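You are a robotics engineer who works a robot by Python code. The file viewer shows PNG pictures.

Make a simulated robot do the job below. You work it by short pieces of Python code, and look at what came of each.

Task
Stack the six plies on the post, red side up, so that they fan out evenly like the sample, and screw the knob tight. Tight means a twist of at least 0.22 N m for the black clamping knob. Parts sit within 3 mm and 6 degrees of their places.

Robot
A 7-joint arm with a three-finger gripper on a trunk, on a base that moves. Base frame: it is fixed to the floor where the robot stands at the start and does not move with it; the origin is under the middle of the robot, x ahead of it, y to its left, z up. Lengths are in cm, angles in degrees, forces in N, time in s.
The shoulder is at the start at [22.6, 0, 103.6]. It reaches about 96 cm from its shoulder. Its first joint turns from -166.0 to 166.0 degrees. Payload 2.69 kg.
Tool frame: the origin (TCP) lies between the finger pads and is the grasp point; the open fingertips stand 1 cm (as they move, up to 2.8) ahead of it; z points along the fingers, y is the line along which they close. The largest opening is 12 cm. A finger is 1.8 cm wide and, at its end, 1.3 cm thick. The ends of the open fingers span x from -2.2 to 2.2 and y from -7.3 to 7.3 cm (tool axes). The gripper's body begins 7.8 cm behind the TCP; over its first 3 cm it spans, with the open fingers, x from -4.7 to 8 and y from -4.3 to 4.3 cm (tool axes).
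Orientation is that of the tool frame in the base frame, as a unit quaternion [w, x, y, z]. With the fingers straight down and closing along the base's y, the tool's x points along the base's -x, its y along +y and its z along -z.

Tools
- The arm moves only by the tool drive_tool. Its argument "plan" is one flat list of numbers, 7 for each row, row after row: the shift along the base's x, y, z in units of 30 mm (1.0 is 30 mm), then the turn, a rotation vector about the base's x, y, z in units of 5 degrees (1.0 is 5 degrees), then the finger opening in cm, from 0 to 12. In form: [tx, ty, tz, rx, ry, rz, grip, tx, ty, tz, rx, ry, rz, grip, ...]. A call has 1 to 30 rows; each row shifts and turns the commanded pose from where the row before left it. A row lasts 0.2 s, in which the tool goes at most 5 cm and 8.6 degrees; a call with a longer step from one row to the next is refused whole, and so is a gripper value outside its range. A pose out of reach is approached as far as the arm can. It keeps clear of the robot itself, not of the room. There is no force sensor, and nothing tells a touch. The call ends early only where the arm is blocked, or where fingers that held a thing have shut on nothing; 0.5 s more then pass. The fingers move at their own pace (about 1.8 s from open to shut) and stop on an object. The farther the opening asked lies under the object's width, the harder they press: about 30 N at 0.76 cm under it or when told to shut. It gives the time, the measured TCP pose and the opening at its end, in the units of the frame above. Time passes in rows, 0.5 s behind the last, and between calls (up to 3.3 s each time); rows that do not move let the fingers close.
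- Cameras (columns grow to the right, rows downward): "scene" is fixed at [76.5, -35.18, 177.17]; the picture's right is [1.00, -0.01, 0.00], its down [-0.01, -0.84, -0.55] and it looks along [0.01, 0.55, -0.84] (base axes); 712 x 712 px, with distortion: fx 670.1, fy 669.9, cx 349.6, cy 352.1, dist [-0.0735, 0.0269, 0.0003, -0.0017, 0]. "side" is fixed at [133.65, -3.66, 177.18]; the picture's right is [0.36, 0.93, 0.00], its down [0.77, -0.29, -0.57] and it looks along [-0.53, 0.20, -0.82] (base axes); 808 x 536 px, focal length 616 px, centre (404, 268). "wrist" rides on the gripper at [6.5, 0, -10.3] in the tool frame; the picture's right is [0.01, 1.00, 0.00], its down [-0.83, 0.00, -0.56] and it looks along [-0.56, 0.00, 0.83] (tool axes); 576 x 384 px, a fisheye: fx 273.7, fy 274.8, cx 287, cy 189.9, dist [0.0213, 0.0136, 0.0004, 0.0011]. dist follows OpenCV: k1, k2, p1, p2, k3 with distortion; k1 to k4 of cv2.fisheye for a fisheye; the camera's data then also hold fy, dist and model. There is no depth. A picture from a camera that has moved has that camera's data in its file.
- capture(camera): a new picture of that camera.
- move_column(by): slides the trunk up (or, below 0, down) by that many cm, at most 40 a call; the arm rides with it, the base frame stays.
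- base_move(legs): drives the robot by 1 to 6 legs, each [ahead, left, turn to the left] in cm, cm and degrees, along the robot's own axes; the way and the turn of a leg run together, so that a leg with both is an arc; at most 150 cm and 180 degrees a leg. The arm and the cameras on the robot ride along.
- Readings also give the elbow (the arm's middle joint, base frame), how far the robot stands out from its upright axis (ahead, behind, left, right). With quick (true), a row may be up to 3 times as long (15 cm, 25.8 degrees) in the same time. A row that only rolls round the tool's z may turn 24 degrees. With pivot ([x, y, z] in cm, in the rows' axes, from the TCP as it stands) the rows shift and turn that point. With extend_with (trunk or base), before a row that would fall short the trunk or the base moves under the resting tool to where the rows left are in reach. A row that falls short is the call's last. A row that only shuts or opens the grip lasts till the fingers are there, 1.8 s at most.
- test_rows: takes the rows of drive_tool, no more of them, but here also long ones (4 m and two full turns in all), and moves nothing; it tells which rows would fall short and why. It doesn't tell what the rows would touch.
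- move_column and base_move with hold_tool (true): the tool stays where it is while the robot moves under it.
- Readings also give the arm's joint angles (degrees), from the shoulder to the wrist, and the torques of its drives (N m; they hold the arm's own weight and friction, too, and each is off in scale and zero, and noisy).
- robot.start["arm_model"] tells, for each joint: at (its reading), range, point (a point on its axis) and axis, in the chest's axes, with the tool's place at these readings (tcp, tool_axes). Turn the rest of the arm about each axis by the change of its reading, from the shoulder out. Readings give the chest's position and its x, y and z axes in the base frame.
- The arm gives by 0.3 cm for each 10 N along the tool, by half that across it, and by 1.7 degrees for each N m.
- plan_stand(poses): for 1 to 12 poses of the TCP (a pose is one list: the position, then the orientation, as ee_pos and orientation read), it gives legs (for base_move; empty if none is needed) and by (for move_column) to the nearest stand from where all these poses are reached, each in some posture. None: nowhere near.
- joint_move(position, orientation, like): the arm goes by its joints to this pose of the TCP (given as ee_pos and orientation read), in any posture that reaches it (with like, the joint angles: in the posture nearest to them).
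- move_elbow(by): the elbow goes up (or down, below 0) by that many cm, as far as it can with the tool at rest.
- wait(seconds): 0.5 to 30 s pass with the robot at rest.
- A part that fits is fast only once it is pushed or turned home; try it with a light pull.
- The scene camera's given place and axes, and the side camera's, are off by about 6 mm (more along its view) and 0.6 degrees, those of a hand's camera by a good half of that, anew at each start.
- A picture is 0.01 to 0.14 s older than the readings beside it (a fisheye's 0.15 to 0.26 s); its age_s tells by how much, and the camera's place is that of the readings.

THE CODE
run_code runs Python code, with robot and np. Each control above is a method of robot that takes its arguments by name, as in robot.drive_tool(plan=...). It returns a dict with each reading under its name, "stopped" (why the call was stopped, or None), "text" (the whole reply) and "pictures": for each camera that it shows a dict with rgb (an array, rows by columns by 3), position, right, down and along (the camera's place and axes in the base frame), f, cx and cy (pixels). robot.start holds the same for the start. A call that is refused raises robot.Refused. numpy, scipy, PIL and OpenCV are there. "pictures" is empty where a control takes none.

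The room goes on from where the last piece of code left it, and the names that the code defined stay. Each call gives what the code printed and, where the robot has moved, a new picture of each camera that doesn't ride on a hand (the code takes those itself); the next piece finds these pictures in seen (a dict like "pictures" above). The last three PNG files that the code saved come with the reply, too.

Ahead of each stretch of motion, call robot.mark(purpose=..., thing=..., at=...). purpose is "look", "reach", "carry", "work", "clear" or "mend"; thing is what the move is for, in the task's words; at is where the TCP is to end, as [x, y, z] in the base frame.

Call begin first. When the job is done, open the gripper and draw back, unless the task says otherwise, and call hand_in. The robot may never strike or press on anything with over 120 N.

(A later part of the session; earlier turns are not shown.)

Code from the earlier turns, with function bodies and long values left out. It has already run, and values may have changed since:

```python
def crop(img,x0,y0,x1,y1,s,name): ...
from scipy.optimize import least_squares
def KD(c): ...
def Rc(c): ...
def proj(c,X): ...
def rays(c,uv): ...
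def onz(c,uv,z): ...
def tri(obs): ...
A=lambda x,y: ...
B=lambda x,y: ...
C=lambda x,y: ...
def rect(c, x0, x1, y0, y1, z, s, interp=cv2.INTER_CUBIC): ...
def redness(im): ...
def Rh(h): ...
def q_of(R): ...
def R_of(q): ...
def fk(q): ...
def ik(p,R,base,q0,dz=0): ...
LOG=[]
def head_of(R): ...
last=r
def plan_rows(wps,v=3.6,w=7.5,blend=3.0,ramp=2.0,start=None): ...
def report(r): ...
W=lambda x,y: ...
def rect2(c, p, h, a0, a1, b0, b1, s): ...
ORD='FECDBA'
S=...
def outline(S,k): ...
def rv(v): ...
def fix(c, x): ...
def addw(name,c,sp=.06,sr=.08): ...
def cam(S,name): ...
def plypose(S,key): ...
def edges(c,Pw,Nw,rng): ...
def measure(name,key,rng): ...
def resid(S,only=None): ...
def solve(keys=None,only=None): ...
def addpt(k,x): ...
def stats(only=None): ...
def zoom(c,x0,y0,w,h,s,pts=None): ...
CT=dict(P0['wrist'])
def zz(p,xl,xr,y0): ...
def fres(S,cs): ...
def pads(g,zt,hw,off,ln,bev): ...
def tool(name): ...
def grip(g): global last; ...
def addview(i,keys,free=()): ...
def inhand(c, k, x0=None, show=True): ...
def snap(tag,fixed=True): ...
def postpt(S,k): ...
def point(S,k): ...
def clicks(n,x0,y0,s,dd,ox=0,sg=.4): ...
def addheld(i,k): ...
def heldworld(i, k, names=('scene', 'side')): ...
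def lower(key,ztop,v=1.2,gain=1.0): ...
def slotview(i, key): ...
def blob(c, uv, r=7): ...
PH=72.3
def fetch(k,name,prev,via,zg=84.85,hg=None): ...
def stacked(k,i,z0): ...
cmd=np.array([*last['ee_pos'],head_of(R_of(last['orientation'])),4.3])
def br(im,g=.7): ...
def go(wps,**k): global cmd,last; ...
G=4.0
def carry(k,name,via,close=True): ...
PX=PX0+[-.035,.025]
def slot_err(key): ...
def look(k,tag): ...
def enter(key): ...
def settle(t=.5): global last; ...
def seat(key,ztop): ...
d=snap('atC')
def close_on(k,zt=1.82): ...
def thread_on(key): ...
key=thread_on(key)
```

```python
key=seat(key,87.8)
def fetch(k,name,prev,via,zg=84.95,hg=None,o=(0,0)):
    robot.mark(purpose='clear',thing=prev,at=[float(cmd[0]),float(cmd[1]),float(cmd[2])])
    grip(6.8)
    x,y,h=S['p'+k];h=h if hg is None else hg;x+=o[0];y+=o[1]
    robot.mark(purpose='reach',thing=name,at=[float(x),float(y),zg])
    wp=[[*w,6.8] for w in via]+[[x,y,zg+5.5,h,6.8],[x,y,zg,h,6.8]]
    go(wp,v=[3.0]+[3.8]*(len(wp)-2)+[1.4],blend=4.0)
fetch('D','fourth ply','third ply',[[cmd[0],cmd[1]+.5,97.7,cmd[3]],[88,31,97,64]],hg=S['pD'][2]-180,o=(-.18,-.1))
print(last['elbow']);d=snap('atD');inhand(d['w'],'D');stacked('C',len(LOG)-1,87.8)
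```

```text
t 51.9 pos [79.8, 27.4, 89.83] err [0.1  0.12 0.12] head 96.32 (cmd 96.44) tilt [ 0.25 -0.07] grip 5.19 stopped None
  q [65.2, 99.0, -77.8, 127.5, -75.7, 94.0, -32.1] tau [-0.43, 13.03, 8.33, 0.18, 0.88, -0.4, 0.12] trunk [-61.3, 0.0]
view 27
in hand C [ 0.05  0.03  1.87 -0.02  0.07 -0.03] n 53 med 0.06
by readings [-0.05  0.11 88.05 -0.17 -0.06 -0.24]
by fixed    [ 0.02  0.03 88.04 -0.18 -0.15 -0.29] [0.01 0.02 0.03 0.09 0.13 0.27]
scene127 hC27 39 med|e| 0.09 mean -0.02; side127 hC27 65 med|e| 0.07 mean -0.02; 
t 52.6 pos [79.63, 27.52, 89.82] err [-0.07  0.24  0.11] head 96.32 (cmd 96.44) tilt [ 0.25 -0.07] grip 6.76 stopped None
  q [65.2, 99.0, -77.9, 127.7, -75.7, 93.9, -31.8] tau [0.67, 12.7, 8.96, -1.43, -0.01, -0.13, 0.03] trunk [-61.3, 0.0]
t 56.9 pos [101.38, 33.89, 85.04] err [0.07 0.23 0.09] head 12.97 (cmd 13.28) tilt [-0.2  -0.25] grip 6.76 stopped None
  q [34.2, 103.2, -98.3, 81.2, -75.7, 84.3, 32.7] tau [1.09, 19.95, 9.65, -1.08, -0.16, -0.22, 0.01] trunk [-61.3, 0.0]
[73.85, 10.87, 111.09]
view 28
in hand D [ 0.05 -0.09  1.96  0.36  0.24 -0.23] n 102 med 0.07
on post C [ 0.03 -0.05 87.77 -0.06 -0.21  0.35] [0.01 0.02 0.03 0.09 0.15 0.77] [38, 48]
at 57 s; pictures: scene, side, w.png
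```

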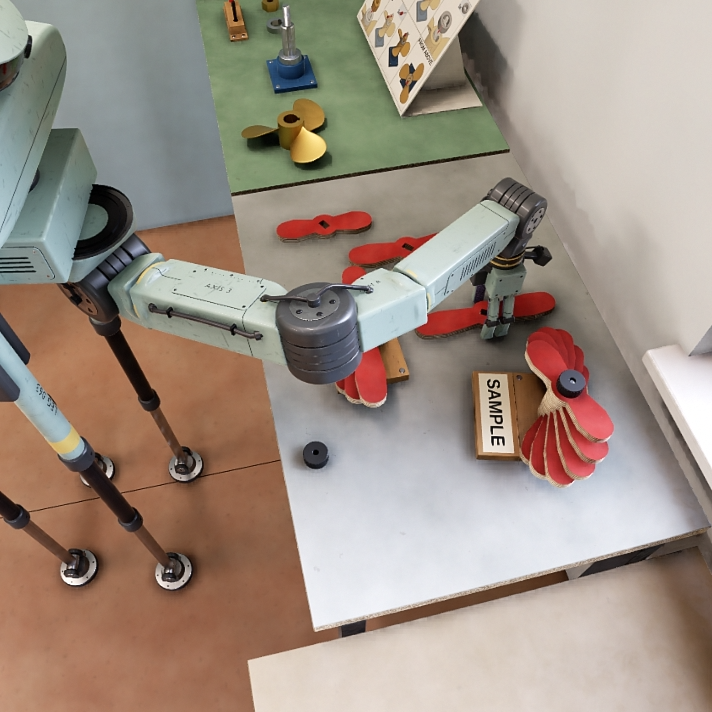

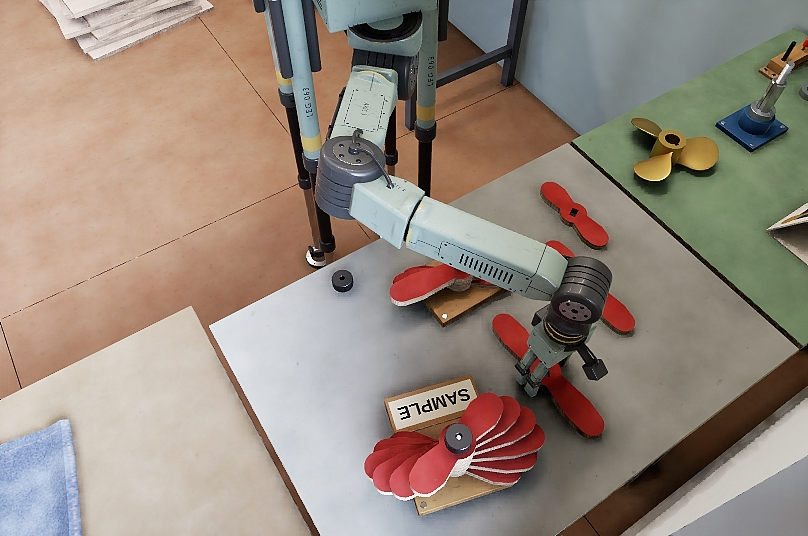

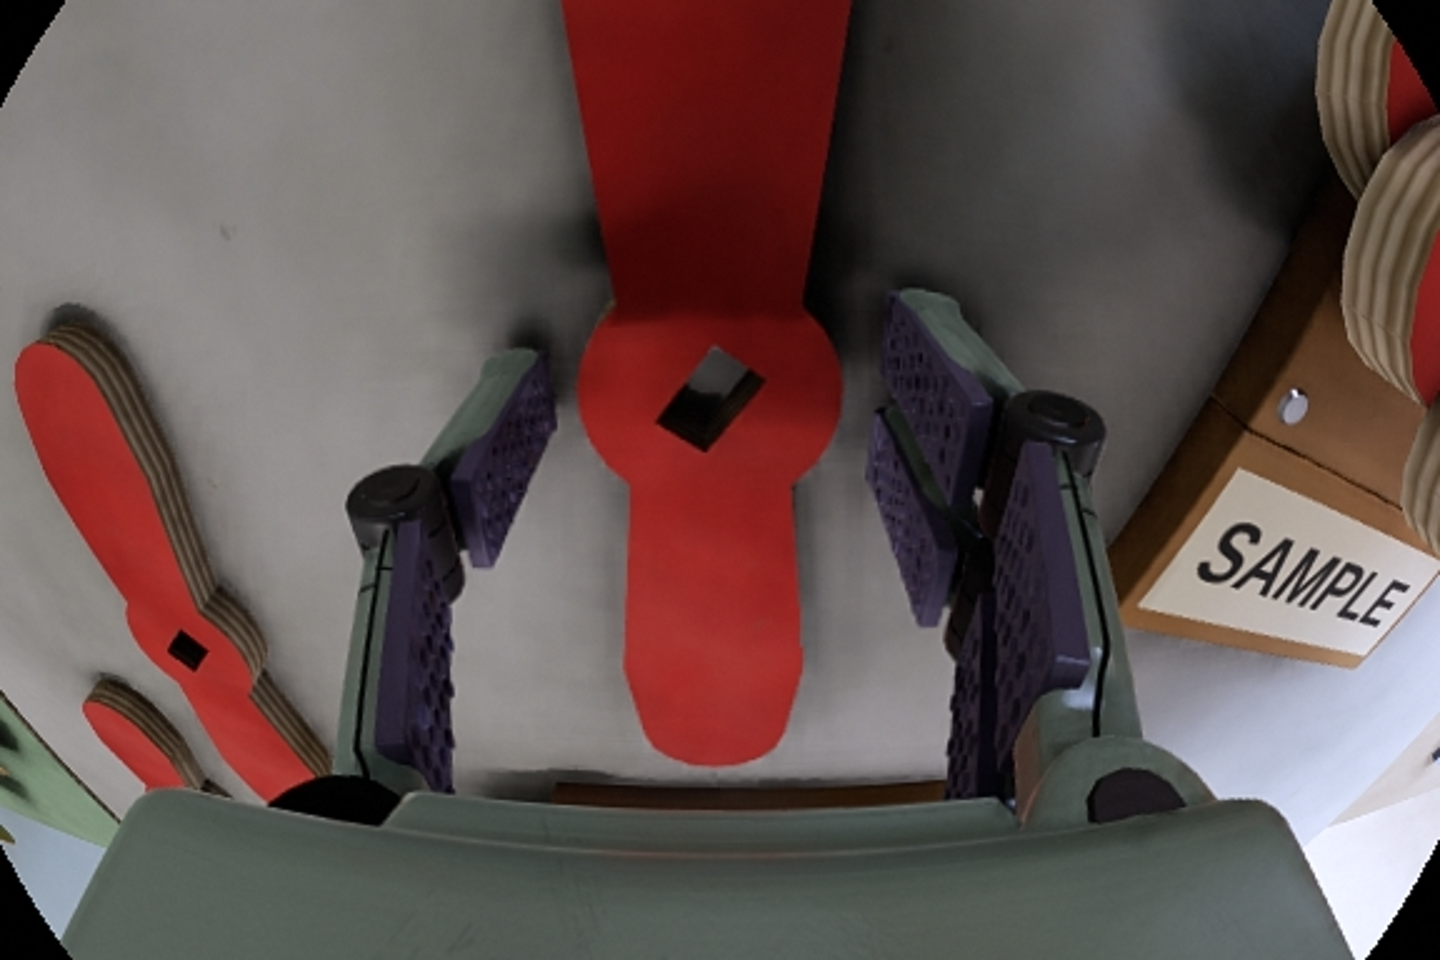

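```python
close_on('D',1.78)
key=carry('D','fourth ply',[[cmd[0],cmd[1],88.5,cmd[3]],[98.5,33.4,97.9,28],[83.5,28.3,97.7,98]]);slotview(len(LOG)-1,key)
assert abs(slot_err(key)).max()<.25
key=thread_on(key)
```

```text
t 57.8 pos [101.28, 33.96, 84.75] err [-0.06  0.25 -0.06] head 12.97 (cmd 13.28) tilt [-0.2  -0.25] grip 5.66 stopped None
  q [34.2, 103.2, -98.3, 81.5, -75.7, 84.2, 33.0] tau [0.29, 19.43, 9.98, -1.69, -0.09, -0.09, 0.03] trunk [-61.3, 0.0]
t 58.6 pos [101.28, 33.95, 84.76] err [-0.06  0.24 -0.05] head 12.97 (cmd 13.28) tilt [-0.2  -0.25] grip 5.19 stopped None
  q [34.3, 103.2, -98.3, 81.5, -75.7, 84.2, 33.0] tau [0.9, 19.29, 10.12, -1.44, -0.02, -0.07, 0.02] trunk [-61.3, 0.0]
view 29
in hand D [ 0.13  0.02  1.66  0.43  0.19 -0.18] n 98 med 0.09
t 63.3 pos [79.76, 27.21, 97.12] err [-0.01  0.03  0.09] head 107.57 (cmd 107.87) tilt [ 0.18 -0.14] grip 5.19 stopped None
  q [65.8, 105.8, -69.9, 122.9, -66.0, 97.4, -45.7] tau [0.6, 13.01, 8.83, -3.17, 0.07, -0.17, -0.05] trunk [-61.3, 0.0]
elbow [60.16, -2.56, 114.42]
view 30
in hand D [ 0.12  0.02  1.67  0.42  0.03 -0.27] n 80 med 0.10
by readings [-0.06  0.06 95.39 -0.39  0.28 -0.01]
by fixed    [-0.08 -0.04 95.45 -0.21 -0.05 -0.32] [0.01 0.02 0.02 0.08 0.13 0.24]
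scene130 hD30 64 med|e| 0.15 mean 0.02; side130 hD30 87 med|e| 0.07 mean 0.02; 
t 64.5 pos [79.81, 27.26, 94.84] err [-0.02  0.05  0.06] head 108.23 (cmd 108.08) tilt [0.16 0.03] grip 5.19 stopped None
  q [65.8, 104.2, -72.5, 124.5, -68.6, 95.7, -45.6] tau [0.66, 12.66, 9.16, -1.74, -0.1, -0.21, 0.08] trunk [-61.3, 0.0]
view 31
in hand D [ 0.12  0.02  1.68  0.41 -0.13 -0.25] n 84 med 0.10
by readings [-0.01  0.03 93.18  0.04  0.34 -0.25]
by fixed    [-0.03 -0.02 93.2   0.16 -0.03 -0.37] [0.01 0.02 0.02 0.08 0.13 0.24]
scene131 hD31 77 med|e| 0.12 mean 0.06; side131 hD31 85 med|e| 0.07 mean 0.00; 
slot err [-0.02  0.02]
t 65.6 pos [79.92, 27.37, 93.83] err [0.07 0.15 0.  ] head 108.23 (cmd 107.92) tilt [0.16 0.03] grip 5.19 stopped None
  q [65.8, 103.5, -73.8, 125.1, -69.8, 95.0, -45.4] tau [0.42, 12.38, 8.79, -1.77, 0.17, -0.23, -0.04] trunk [-61.3, 0.0]
view 32
in hand D [ 0.12  0.02  1.68  0.44 -0.11 -0.23] n 84 med 0.10
by readings [ 0.08 -0.05 92.13  0.14  0.17 -0.24]
by fixed    [ 0.02  0.01 92.17  0.15 -0.04 -0.32] [0.01 0.02 0.02 0.08 0.14 0.24]
scene132 hD32 81 med|e| 0.11 mean 0.10; side132 hD32 81 med|e| 0.08 mean 0.02; 
slot err [ 0.02 -0.02]
at 66 s; pictures: scene, side, w.png
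```

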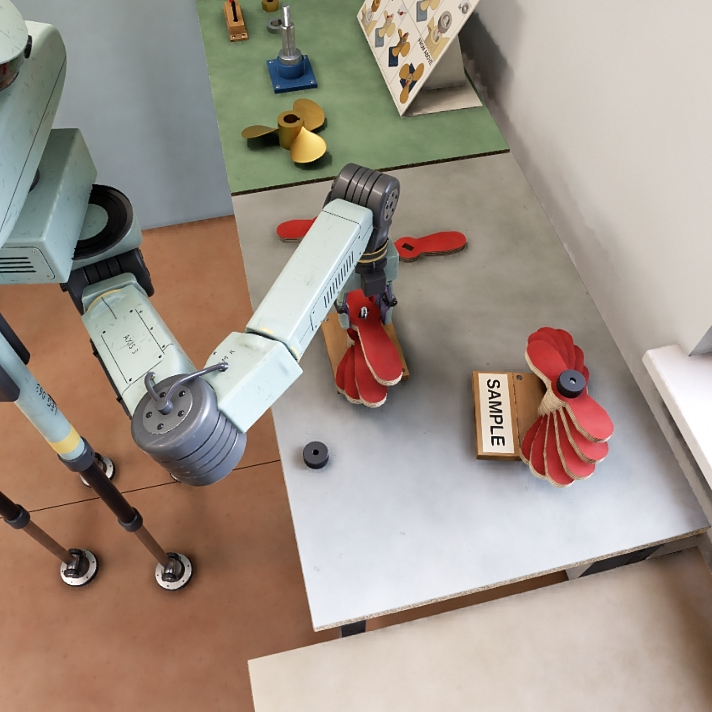

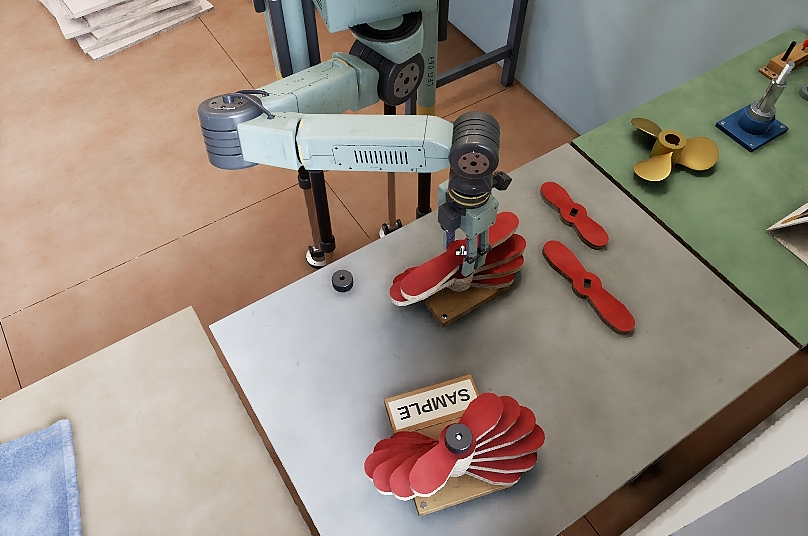

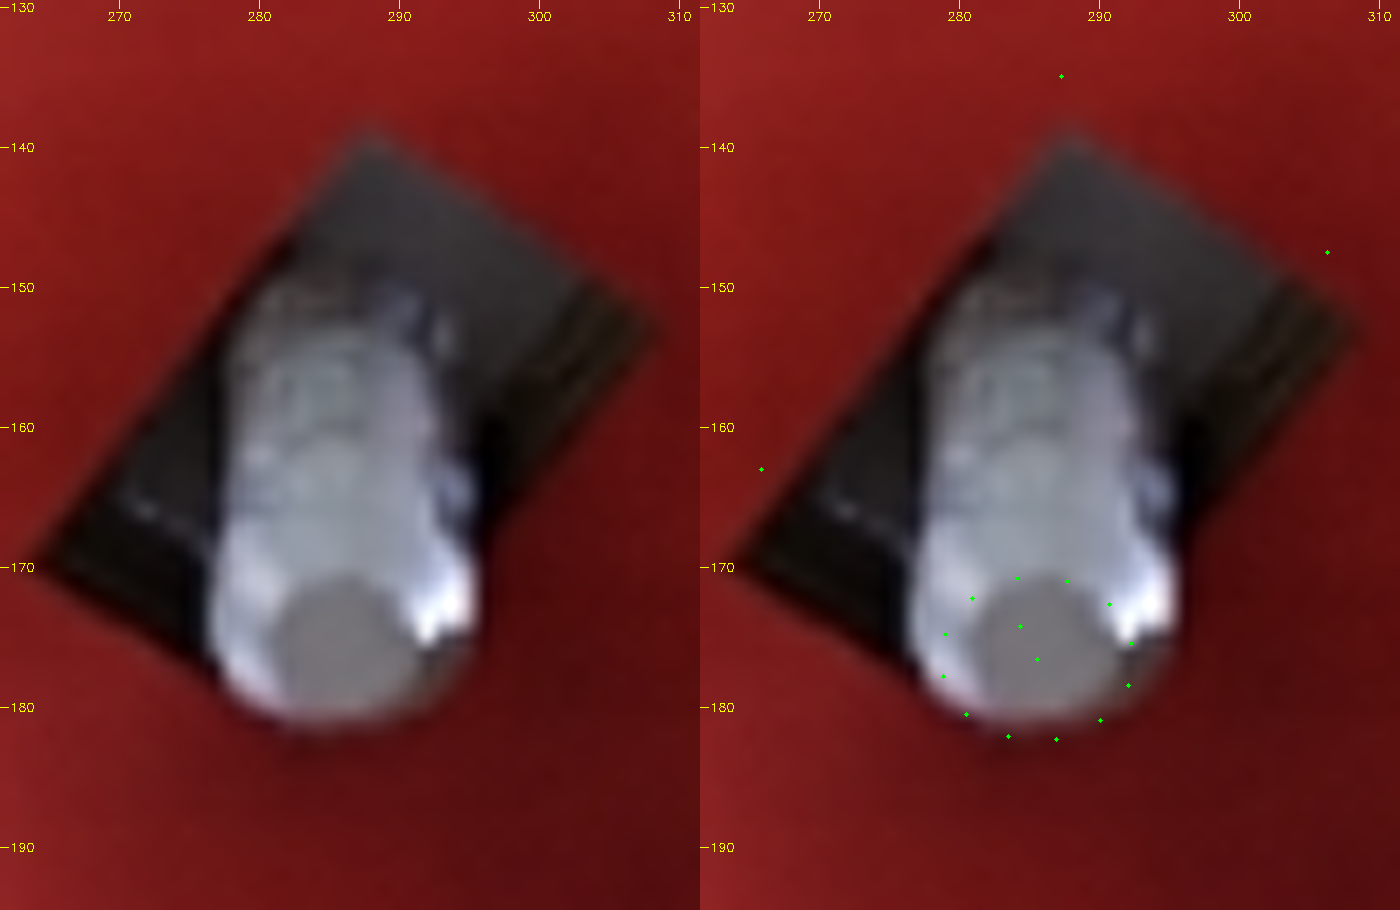

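```python
key=seat(key,89.15)
fetch('B','fifth ply','fourth ply',[[cmd[0],cmd[1]+.8,97.7,cmd[3]],[84.5,39,97,152]],zg=84.97,o=(-.05,-.18))
print(last['elbow']);d=snap('atB');inhand(d['w'],'B');stacked('D',len(LOG)-1,89.17)
```

```text
t 66.9 pos [80.0, 27.26, 90.88] err [0.16 0.05 0.08] head 107.98 (cmd 107.77) tilt [ 0.28 -0.2 ] grip 5.19 stopped None
  q [65.6, 101.7, -77.5, 126.8, -73.5, 92.8, -44.6] tau [-1.11, 11.97, 9.05, -1.17, 0.37, -0.9, -0.04] trunk [-61.3, 0.0]
view 33
in hand D [ 0.11  0.02  1.69  0.43  0.08 -0.19] n 54 med 0.09
by readings [ 0.11  0.   89.12  0.07  0.03 -0.1 ]
by fixed    [ 0.03  0.02 89.22  0.02 -0.19 -0.13] [0.02 0.02 0.03 0.09 0.14 0.26]
scene133 hD33 48 med|e| 0.10 mean 0.06; side133 hD33 50 med|e| 0.04 mean -0.02; 
t 67.7 pos [79.96, 27.38, 90.92] err [0.12 0.17 0.12] head 107.41 (cmd 107.77) tilt [ 0.21 -0.3 ] grip 6.81 stopped None
  q [65.5, 101.8, -77.6, 126.9, -73.4, 92.7, -44.0] tau [0.66, 12.7, 9.05, -1.72, 0.01, -0.12, -0.02] trunk [-61.3, 0.0]
t 72.2 pos [88.77, 49.27, 84.85] err [ 0.05  0.3  -0.12] head 191.71 (cmd 191.81) tilt [-0.14  0.22] grip 6.81 stopped None
  q [25.6, 93.7, -86.0, 101.1, -85.5, 93.0, -115.4] tau [0.65, 16.49, 10.61, 0.46, -0.12, -0.27, 0.01] trunk [-61.3, 0.0]
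[76.75, 14.84, 106.17]
view 34
in hand B [-0.11 -0.09  1.79  0.24  0.04  0.06] n 104 med 0.08
on post D [ 0.03  0.02 89.17 -0.62 -0.13 -0.04] [0.02 0.02 0.03 0.09 0.22 0.59] [30, 66]
at 72 s; pictures: scene, side, w.png
```

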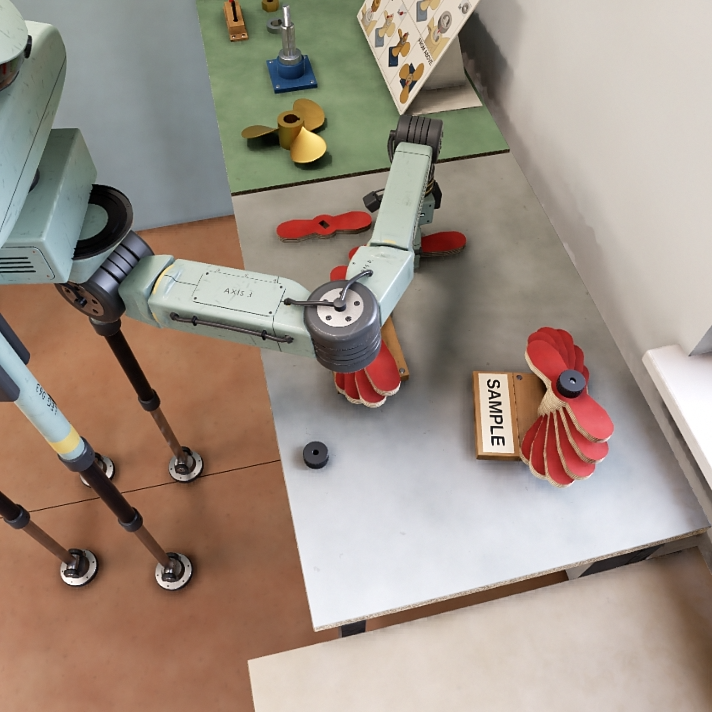

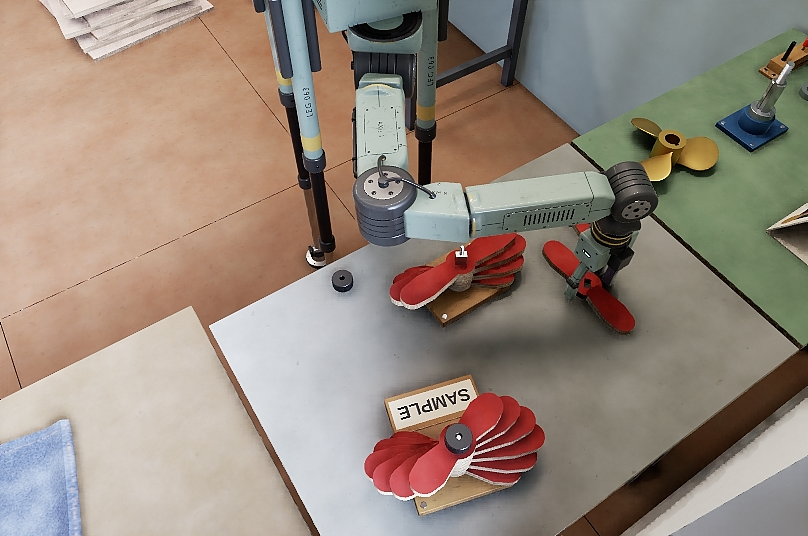

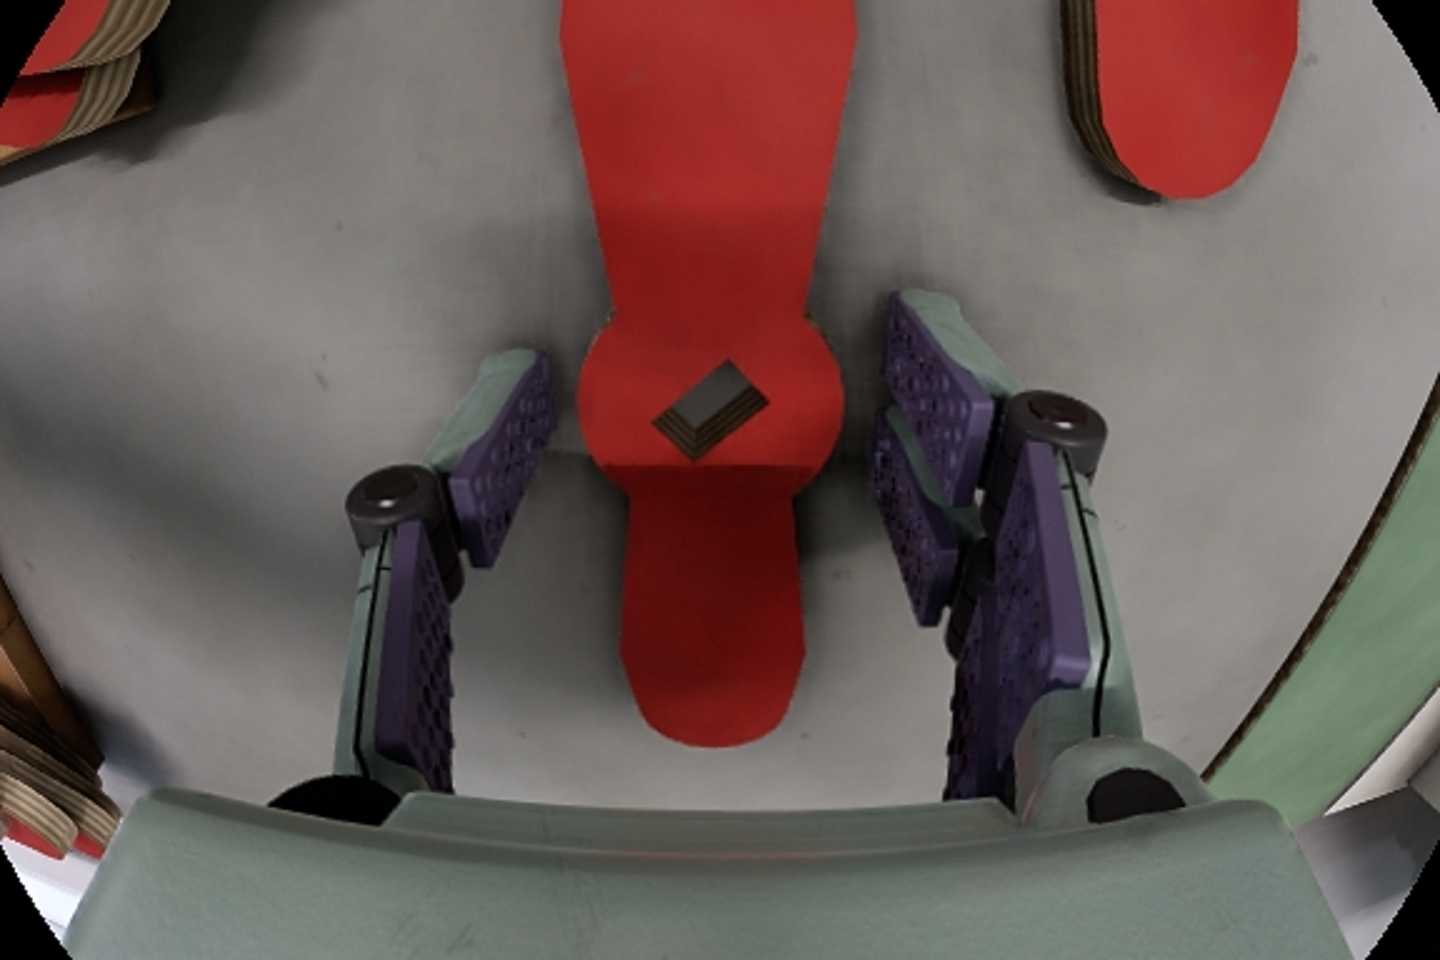

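```python
key=carry('B','fifth ply',[[cmd[0],cmd[1],88.5,cmd[3]],[87.3,45,97.9,176],[81.3,30.7,97.7,128]]);slotview(len(LOG)-1,key)
assert abs(slot_err(key)).max()<.25
key=thread_on(key)
```

```text
t 73.1 pos [88.64, 49.2, 85.0] err [-0.08  0.23  0.03] head 191.82 (cmd 191.81) tilt [-0.14  0.22] grip 5.16 stopped None
  q [25.5, 93.7, -86.0, 101.1, -85.5, 93.1, -115.4] tau [0.89, 17.08, 10.66, 0.05, 0.05, -0.13, 0.04] trunk [-61.3, 0.0]
view 35
in hand B [-0.11  0.04  1.73  0.17 -0.04  0.06] n 103 med 0.07
t 76.9 pos [79.67, 27.43, 97.06] err [ 0.01  0.04 -0.04] head 120.00 (cmd 120.13) tilt [-0.1   0.06] grip 5.16 stopped None
  q [64.9, 104.4, -69.4, 122.9, -66.6, 98.7, -57.1] tau [0.44, 13.23, 9.05, -2.33, 0.05, -0.08, -0.01] trunk [-61.3, 0.0]
elbow [60.62, -2.5, 113.56]
view 36
in hand B [-0.12  0.04  1.75  0.15  0.1   0.03] n 73 med 0.09
by readings [ 0.06 -0.04 95.37 -0.35 -0.24  0.06]
by fixed    [-0.05 -0.01 95.3  -0.29 -0.21  0.02] [0.01 0.01 0.02 0.09 0.17 0.23]
scene136 hB36 73 med|e| 0.10 mean 0.03; side136 hB36 87 med|e| 0.09 mean 0.03; 
t 78.2 pos [79.82, 27.57, 94.88] err [ 0.12  0.17 -0.13] head 120.00 (cmd 120.42) tilt [-0.1   0.06] grip 5.16 stopped None
  q [64.9, 103.0, -71.9, 124.2, -69.0, 97.2, -56.8] tau [0.46, 12.58, 9.55, -2.08, -0.01, -0.23, 0.05] trunk [-61.3, 0.0]
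view 37
in hand B [-0.12  0.04  1.74  0.14 -0.07  0.03] n 79 med 0.07
by readings [ 0.16 -0.   93.29 -0.19 -0.02 -0.02]
by fixed    [ 0.06  0.01 93.24 -0.21 -0.16 -0.02] [0.01 0.01 0.02 0.1  0.18 0.23]
scene137 hB37 81 med|e| 0.12 mean 0.00; side137 hB37 82 med|e| 0.10 mean -0.03; 
slot err [ 0.03 -0.06]
t 79.3 pos [79.78, 27.47, 94.2] err [0.13 0.07 0.19] head 120.51 (cmd 120.63) tilt [ 0.36 -0.07] grip 5.16 stopped None
  q [65.2, 102.4, -72.6, 125.2, -70.2, 96.5, -56.9] tau [0.67, 12.11, 8.07, -0.85, 0.61, 0.0, -0.02] trunk [-61.3, 0.0]
view 38
in hand B [-0.11  0.04  1.72  0.11 -0.27 -0.01] n 72 med 0.10
by readings [ 0.04 -0.   92.36  0.22 -0.06 -0.58]
by fixed    [ 0.01 -0.03 92.42  0.17 -0.15 -0.44] [0.01 0.01 0.02 0.1  0.19 0.24]
scene138 hB38 80 med|e| 0.08 mean 0.05; side138 hB38 81 med|e| 0.15 mean -0.01; 
slot err [-0.02 -0.02]
at 79 s; pictures: scene, side, w.png
```

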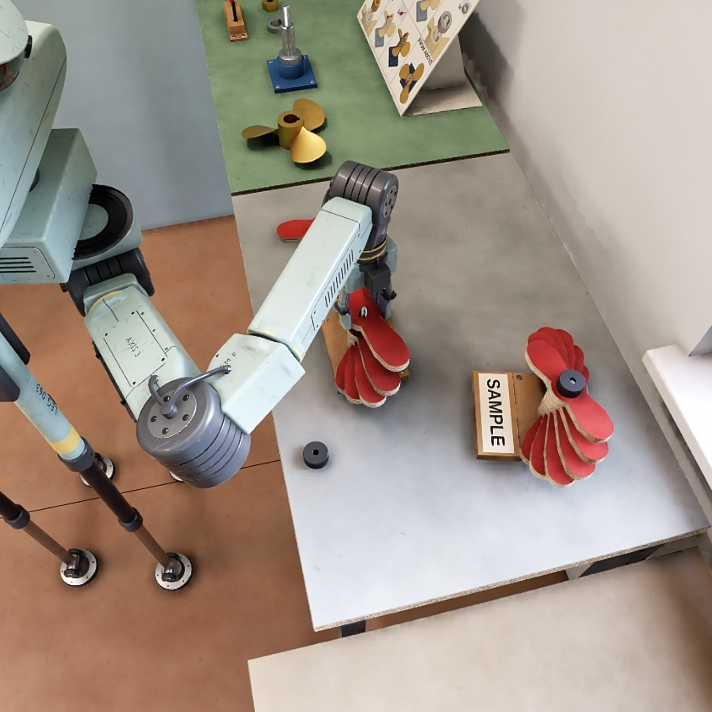

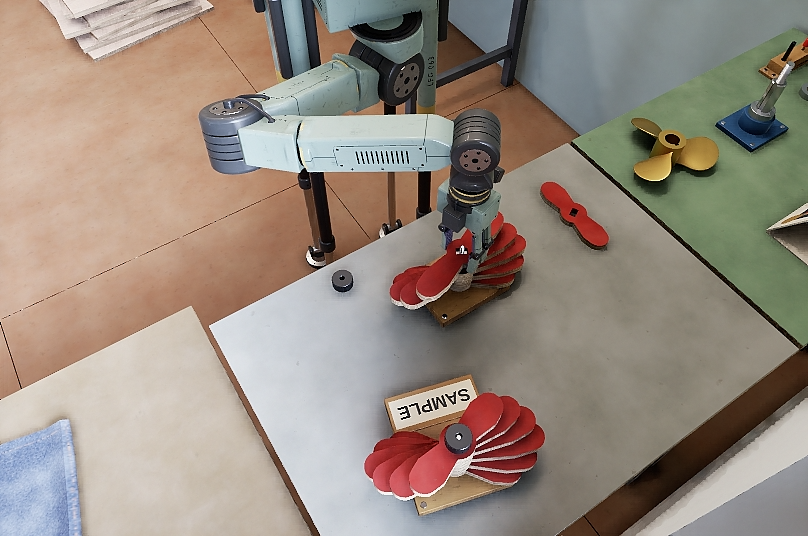

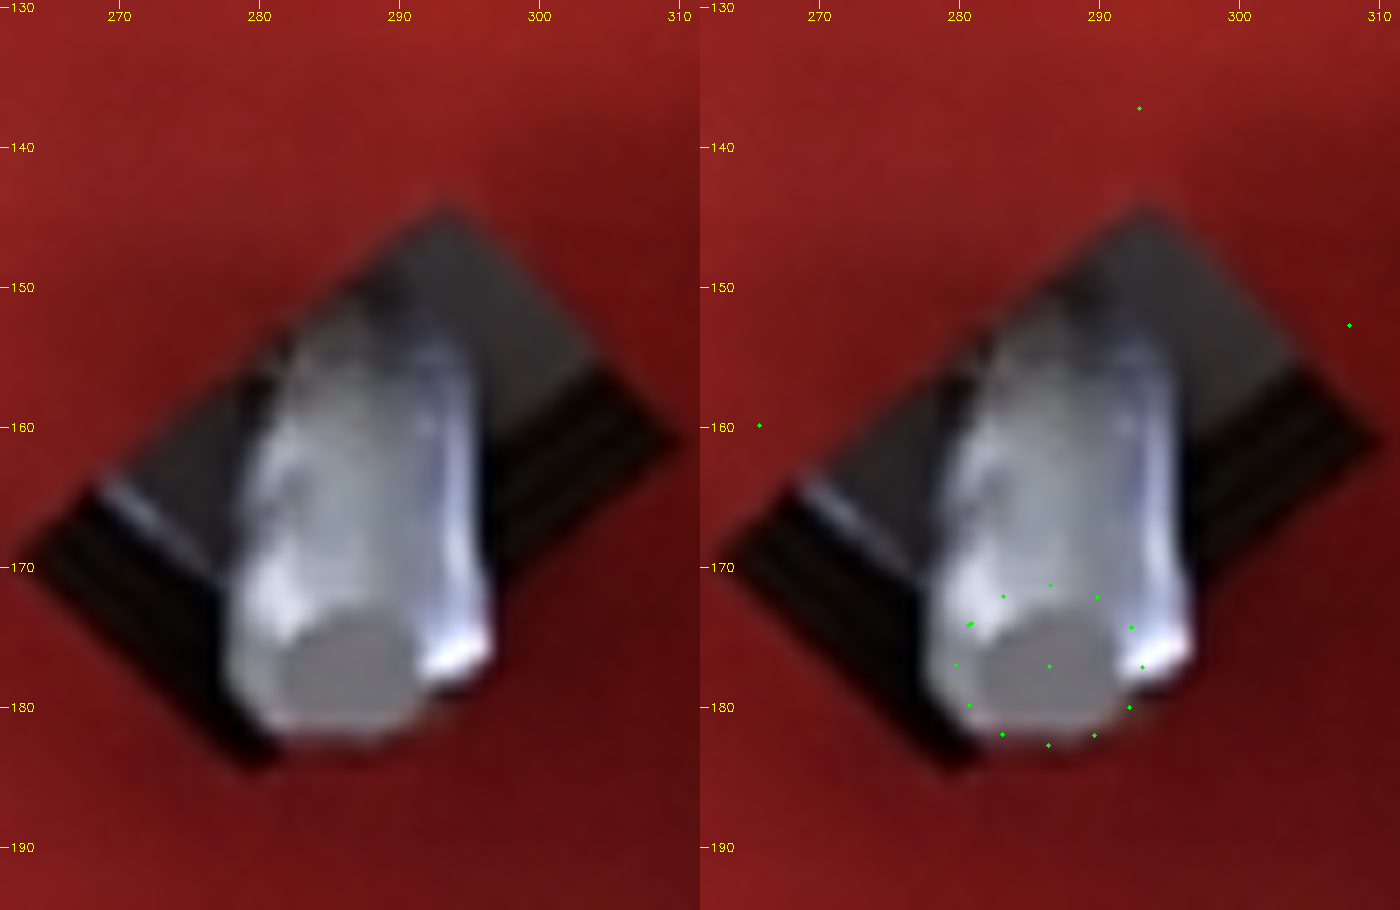

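```python
key=seat(key,90.65)
fetch('A','sixth ply','fifth ply',[[cmd[0]-.3,cmd[1]+.8,97.7,cmd[3]],[76.3,43,96.8,162]],zg=85.02,o=(0,-.18))
print(last['elbow']);d=snap('atA');inhand(d['w'],'A');stacked('B',len(LOG)-1,90.57)
```

```text
t 80.4 pos [79.68, 27.53, 92.38] err [0.04 0.12 0.13] head 120.51 (cmd 120.46) tilt [ 0.26 -0.01] grip 5.16 stopped None
  q [65.2, 101.2, -74.9, 126.3, -72.3, 95.2, -56.6] tau [-0.75, 12.49, 8.63, -0.6, 0.87, -0.11, 0.04] trunk [-61.3, 0.0]
view 39
in hand B [-0.16  0.15  0.91 -1.35 -1.73 -4.22] n 51 med 0.22
by readings [ 0.16  0.09 91.38 -1.31  4.43  0.37]
by fixed    [ 0.05  0.14 91.06 -0.65  4.1   0.29] [0.02 0.02 0.04 0.17 0.26 0.27]
scene139 hB39 62 med|e| 0.44 mean 0.25; side139 hB39 55 med|e| 0.21 mean -0.07; 
Traceback (most recent call last):
  File "code40", line 2, in <module>
    key=seat(key,90.65)
  File "code33", line 3, in seat
    k=key[1];lower(key,ztop,v=1.2,gain=.5);snap('seat'+k);key=heldworld(len(LOG)-1,k);assert abs(S[key][2]-ztop)<.3;return key
                                                                                             ^^^^^^^^^^^^^^^^^^^^^^
AssertionError
at 80 s; pictures: scene, side, w.png
```

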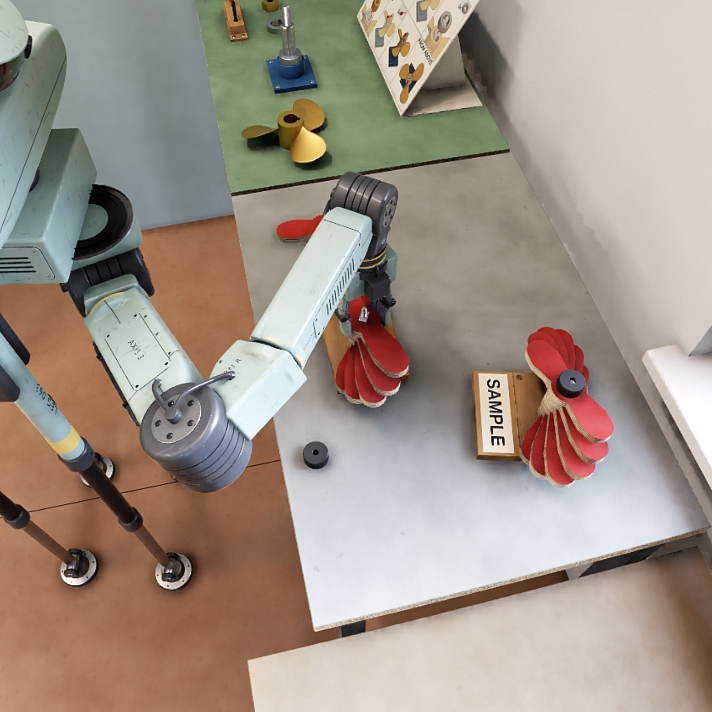

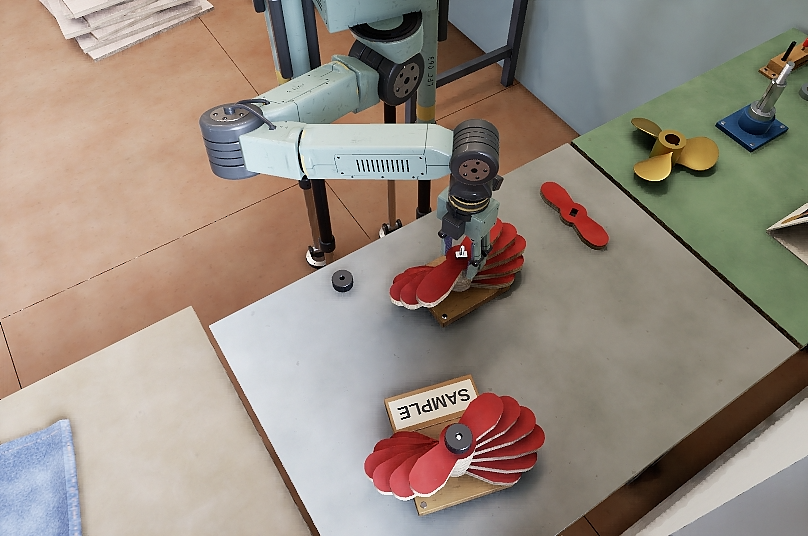

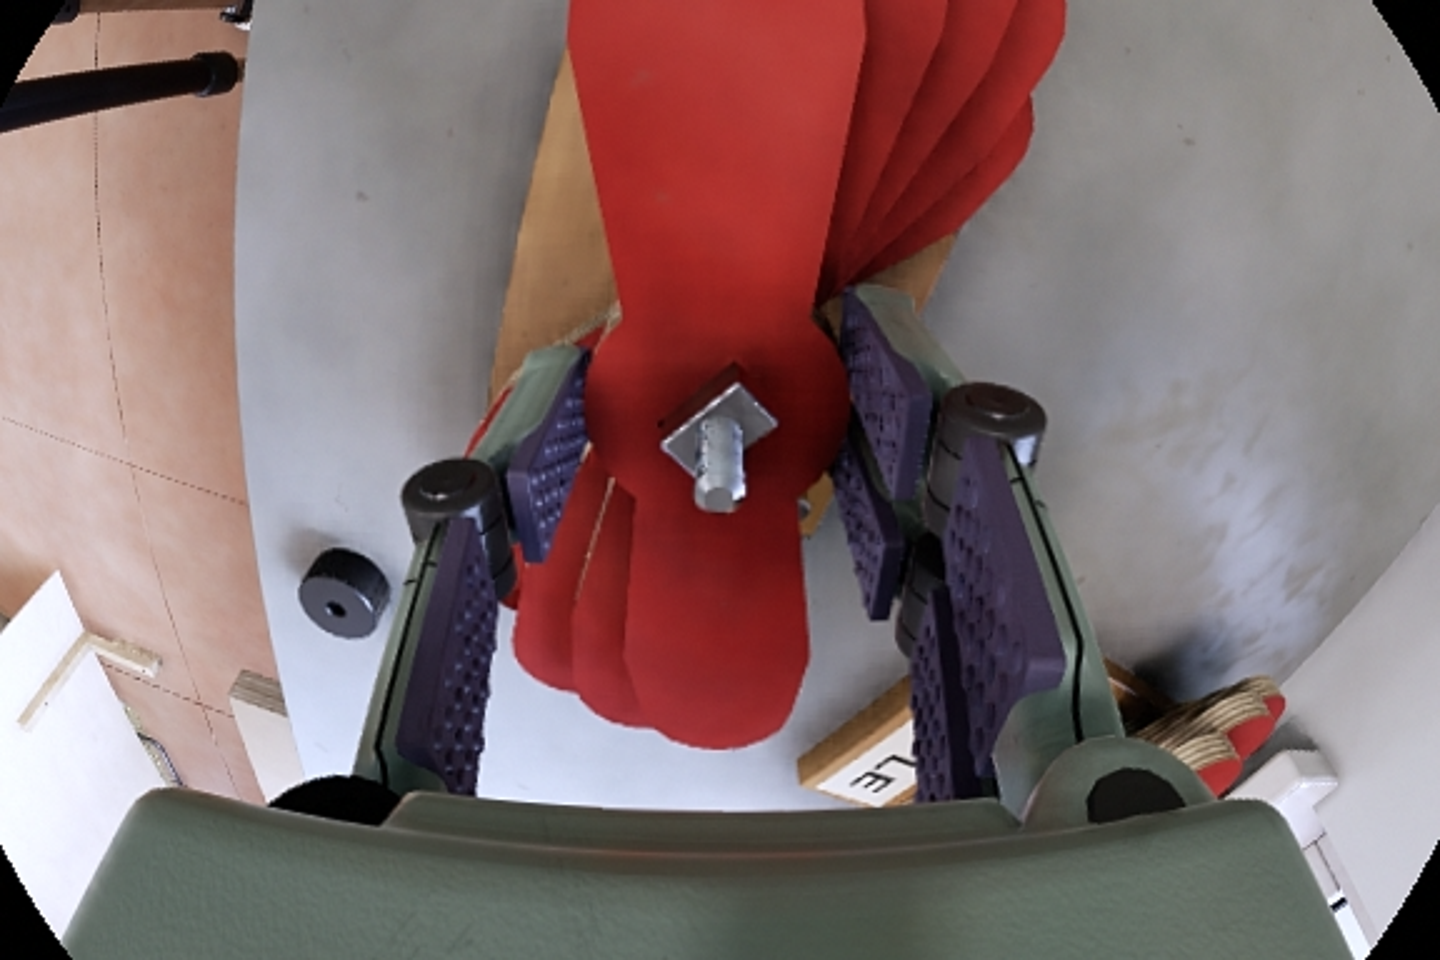

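```python
def inhand(c,k,x0=None,show=True):
    ct=fix(CT,S['wrist']);ct['rgb']=c['rgb'];P,N=outline(S,k)
    F=np.diag([1,-1,-1.]);Rr=lambda x:F@rv([x[4],x[5],0])@rv([0,0,x[3]]);best=None
    tries=[(np.array([0,0,1.75,0,0,0.]) if x0 is None else np.array(x0,float),(8,4,1.5,1.5))]
    if k in HOLD: tries.append((HOLD[k],(1.5,1.5)))
    for x,rs in tries:
        for rng in rs:
            i,uv,nn=edges(ct,P@Rr(x).T+x[:3],N@Rr(x).T,rng)
            f=lambda x:((proj(ct,P[i]@Rr(x).T+x[:3])-uv)*nn).sum(1)+S['bias'][2]
            r=least_squares(f,x,loss='cauchy',f_scale=.4*rng/1.5);x=r.x
        sc=(abs(r.fun)<.3).sum()
        if best is None or sc>best[0]: best=(sc,x,len(i),np.median(abs(r.fun)))
    x=best[1];HOLD[k]=x
    if show: print('in hand',k,x,'n',best[2],'med %.2f'%best[3])
    return x,Rr(x)
HOLD={};inhand(LOG[38]['w'],'B');key=heldworld(39,'B')
assert abs(S[key][2]-90.6)<.25
fetch('A','sixth ply','fifth ply',[[cmd[0]-.3,cmd[1]+.8,97.7,cmd[3]],[76.3,43,96.8,162]],zg=85.02,o=(0,-.18))
print(last['elbow']);d=snap('atA');inhand(d['w'],'A');stacked('B',len(LOG)-1,90.57)
```

```text
in hand B [-0.11  0.04  1.72  0.11 -0.26 -0.01] n 72 med 0.10
in hand B [-0.11  0.04  1.73  0.1  -0.17  0.04] n 45 med 0.06
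by readings [ 0.05  0.07 90.56  0.06 -0.03 -0.43]
by fixed    [ 0.01  0.02 90.59  0.18  0.1  -0.32] [0.02 0.02 0.03 0.13 0.2  0.24]
scene139 hB39 55 med|e| 0.16 mean 0.01; side139 hB39 59 med|e| 0.11 mean 0.01; 
t 81.2 pos [79.54, 27.47, 92.2] err [-0.1   0.06 -0.05] head 120.51 (cmd 120.46) tilt [ 0.26 -0.01] grip 6.75 stopped None
  q [65.3, 101.2, -74.9, 126.6, -72.3, 95.1, -56.4] tau [-0.18, 12.53, 8.79, -2.21, -0.12, -0.22, -0.05] trunk [-61.3, 0.0]
t 85.1 pos [73.3, 55.11, 85.11] err [0.15 0.11 0.09] head 190.33 (cmd 190.29) tilt [0.2  0.36] grip 6.75 stopped None
  q [19.2, 97.5, -86.3, 121.2, -82.0, 89.0, -87.5] tau [0.4, 13.89, 9.72, -0.54, -0.04, -0.22, 0.11] trunk [-61.3, 0.0]
[77.42, 19.08, 108.29]
view 40
in hand A [ 0.04  0.22  2.03  0.18  0.23 -0.35] n 105 med 0.07
on post B [ 0.02  0.01 90.59  0.14  0.02 -0.1 ] [0.02 0.02 0.03 0.13 0.32 0.48] [33, 98]
at 85 s; pictures: scene, side, w.png
```

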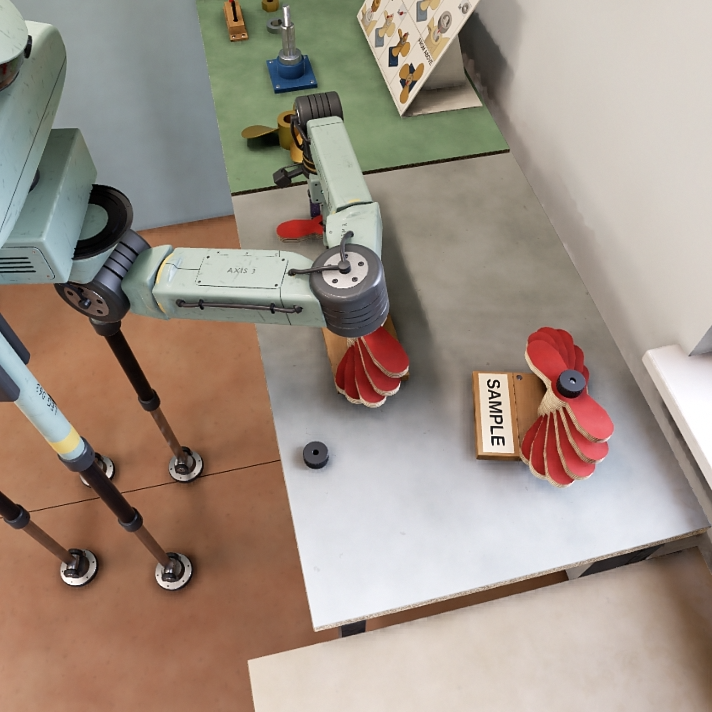

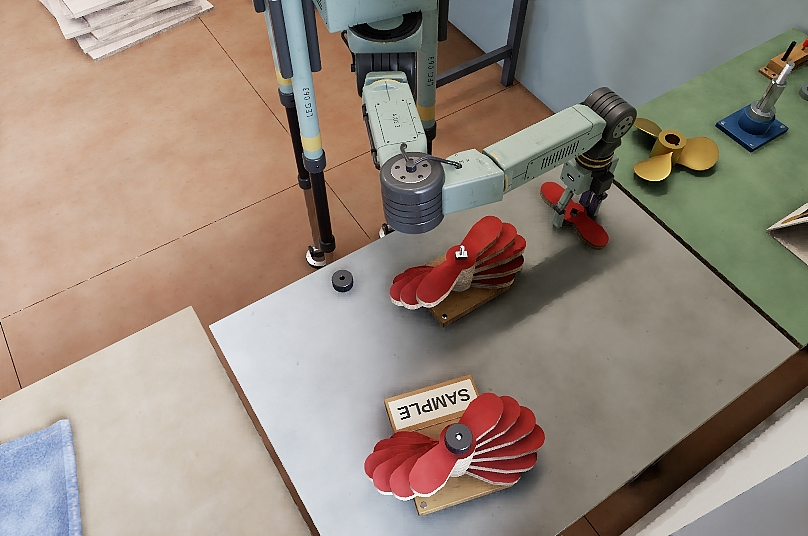

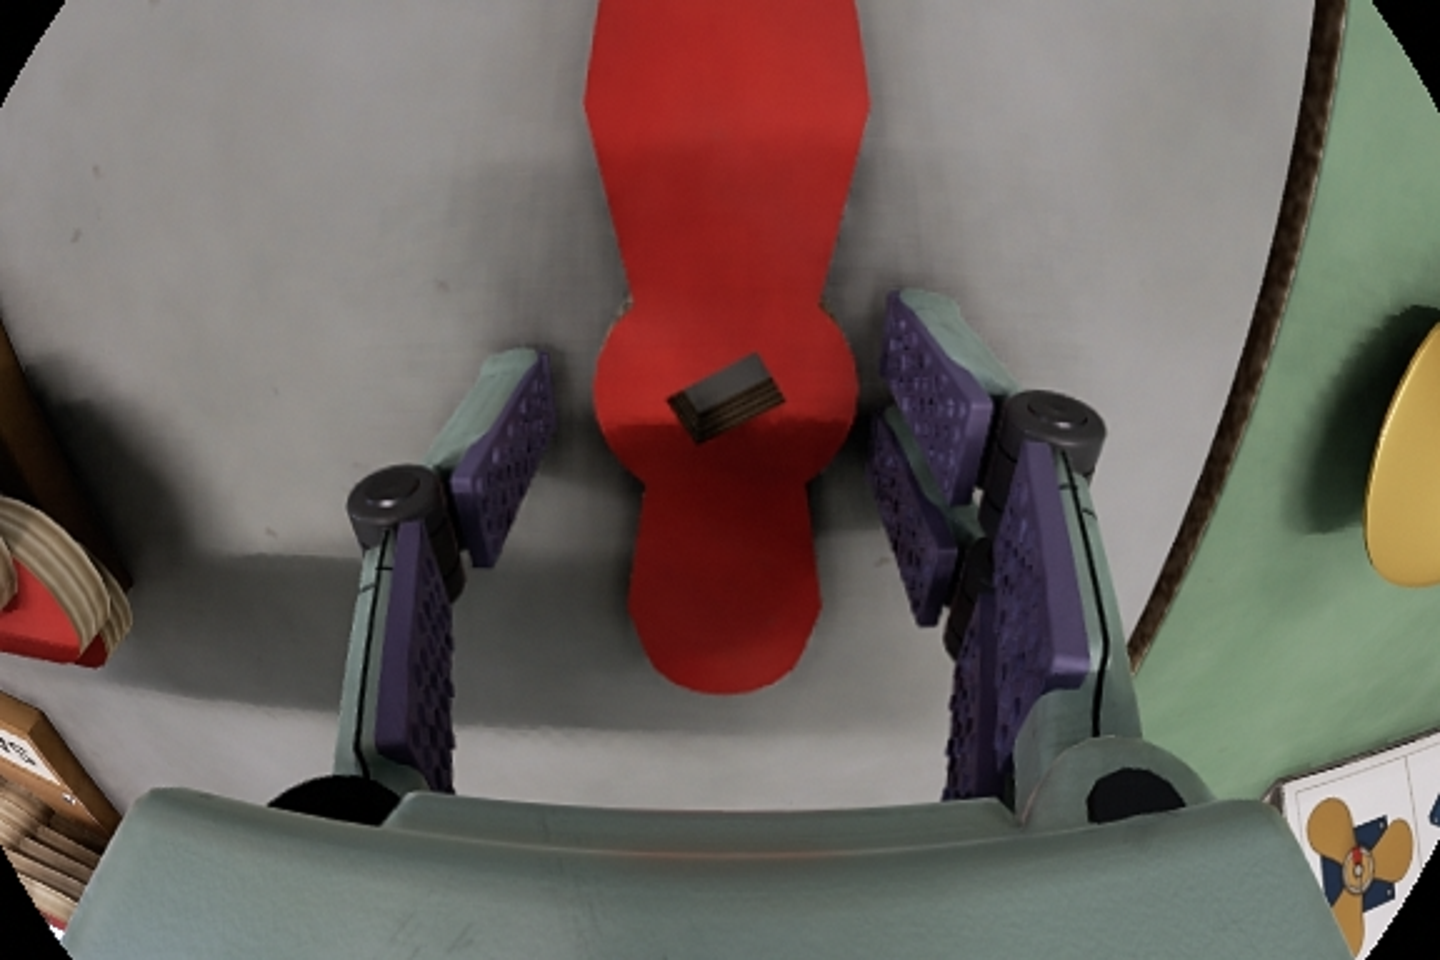

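```python
close_on('A',1.87)
key=carry('A','sixth ply',[[cmd[0],cmd[1],88.5,cmd[3]],[74.5,49.5,97.9,178],[78.8,31.3,97.7,138]]);slotview(len(LOG)-1,key)
assert abs(slot_err(key)).max()<.25
def enter(key,zt=92.03):
    h=S[key];k=key[1];xy=cmd[:2]+.8*(PX+[.015,.015]-h[:2]);hh=cmd[3]+PH+12*ORD.index(k)-h[3];z=cmd[2]
    go([[*xy,z-.06,hh,G],[*xy,z+zt-h[2],hh,G]],v=[.12,.4],blend=0,ramp=1);return look(k,'enter')
key=thread_on(key)
```

```text
t 86.1 pos [73.26, 55.09, 84.93] err [ 0.16 -0.01  0.04] head 190.33 (cmd 190.29) tilt [0.2  0.36] grip 5.66 stopped None
  q [19.1, 97.5, -86.3, 121.5, -82.1, 88.9, -87.1] tau [0.56, 14.41, 10.22, -0.2, 0.04, -0.26, 0.1] trunk [-61.3, 0.0]
t 86.9 pos [73.25, 55.1, 84.95] err [ 0.15 -0.    0.06] head 190.33 (cmd 190.29) tilt [0.2  0.36] grip 5.17 stopped None
  q [19.1, 97.5, -86.3, 121.6, -82.1, 88.9, -87.1] tau [0.98, 13.79, 9.47, -0.38, -0.04, -0.16, -0.02] trunk [-61.3, 0.0]
view 41
in hand A [-0.15  0.04  1.81  0.01  0.12 -0.39] n 95 med 0.09
t 90.7 pos [79.77, 27.39, 97.14] err [ 0.15 -0.   -0.04] head 132.20 (cmd 132.29) tilt [ 0.1  -0.05] grip 5.17 stopped None
  q [65.6, 105.4, -69.7, 122.8, -66.0, 97.7, -70.1] tau [0.28, 12.27, 9.28, -2.24, -0.03, -0.16, 0.02] trunk [-61.3, 0.0]
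elbow [60.06, -2.63, 114.45]
view 42
in hand A [-0.15  0.04  1.81 -0.03 -0.32 -0.39] n 75 med 0.12
by readings [ 0.04 -0.1  95.55 -0.2   0.58 -0.13]
by fixed    [ 0.01 -0.16 95.42 -0.15  0.54  0.03] [0.01 0.01 0.02 0.12 0.21 0.22]
scene142 hA42 79 med|e| 0.09 mean 0.01; side142 hA42 80 med|e| 0.11 mean -0.03; 
t 92.1 pos [79.88, 27.6, 95.05] err [0.27 0.09 0.09] head 132.35 (cmd 132.45) tilt [ 0.1  -0.05] grip 5.17 stopped None
  q [65.3, 104.1, -72.2, 124.5, -68.4, 96.0, -69.2] tau [1.14, 12.27, 8.64, -2.28, -0.08, -0.31, 0.0] trunk [-61.3, 0.0]
view 43
in hand A [-0.16  0.04  1.82 -0.05  0.09 -0.36] n 73 med 0.09
by readings [ 0.06  0.2  93.28 -0.16  0.24  0.12]
by fixed    [ 0.02  0.12 93.25 -0.2   0.14  0.21] [0.01 0.01 0.02 0.13 0.22 0.22]
scene143 hA43 80 med|e| 0.08 mean -0.03; side143 hA43 82 med|e| 0.08 mean 0.04; 
slot err [0.12 0.02]
t 93.2 pos [79.66, 27.62, 93.67] err [ 0.05  0.2  -0.07] head 132.35 (cmd 132.65) tilt [ 0.1  -0.05] grip 5.17 stopped None
  q [65.5, 103.3, -73.6, 125.3, -69.9, 95.1, -69.1] tau [0.13, 11.83, 8.83, -1.43, 0.16, -0.49, 0.06] trunk [-61.3, 0.0]
view 44
in hand A [-0.14  0.04  1.81 -0.07  0.41 -0.32] n 63 med 0.11
by readings [ 0.11  0.03 91.98 -0.15 -0.05  0.22]
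by fixed    [ 0.04  0.02 92.02 -0.21  0.03  0.26] [0.01 0.02 0.02 0.14 0.23 0.22]
scene144 hA44 77 med|e| 0.08 mean 0.00; side144 hA44 69 med|e| 0.14 mean 0.07; 
slot err [ 0.03 -0.04]
at 93 s; pictures: scene, side, w.png
```

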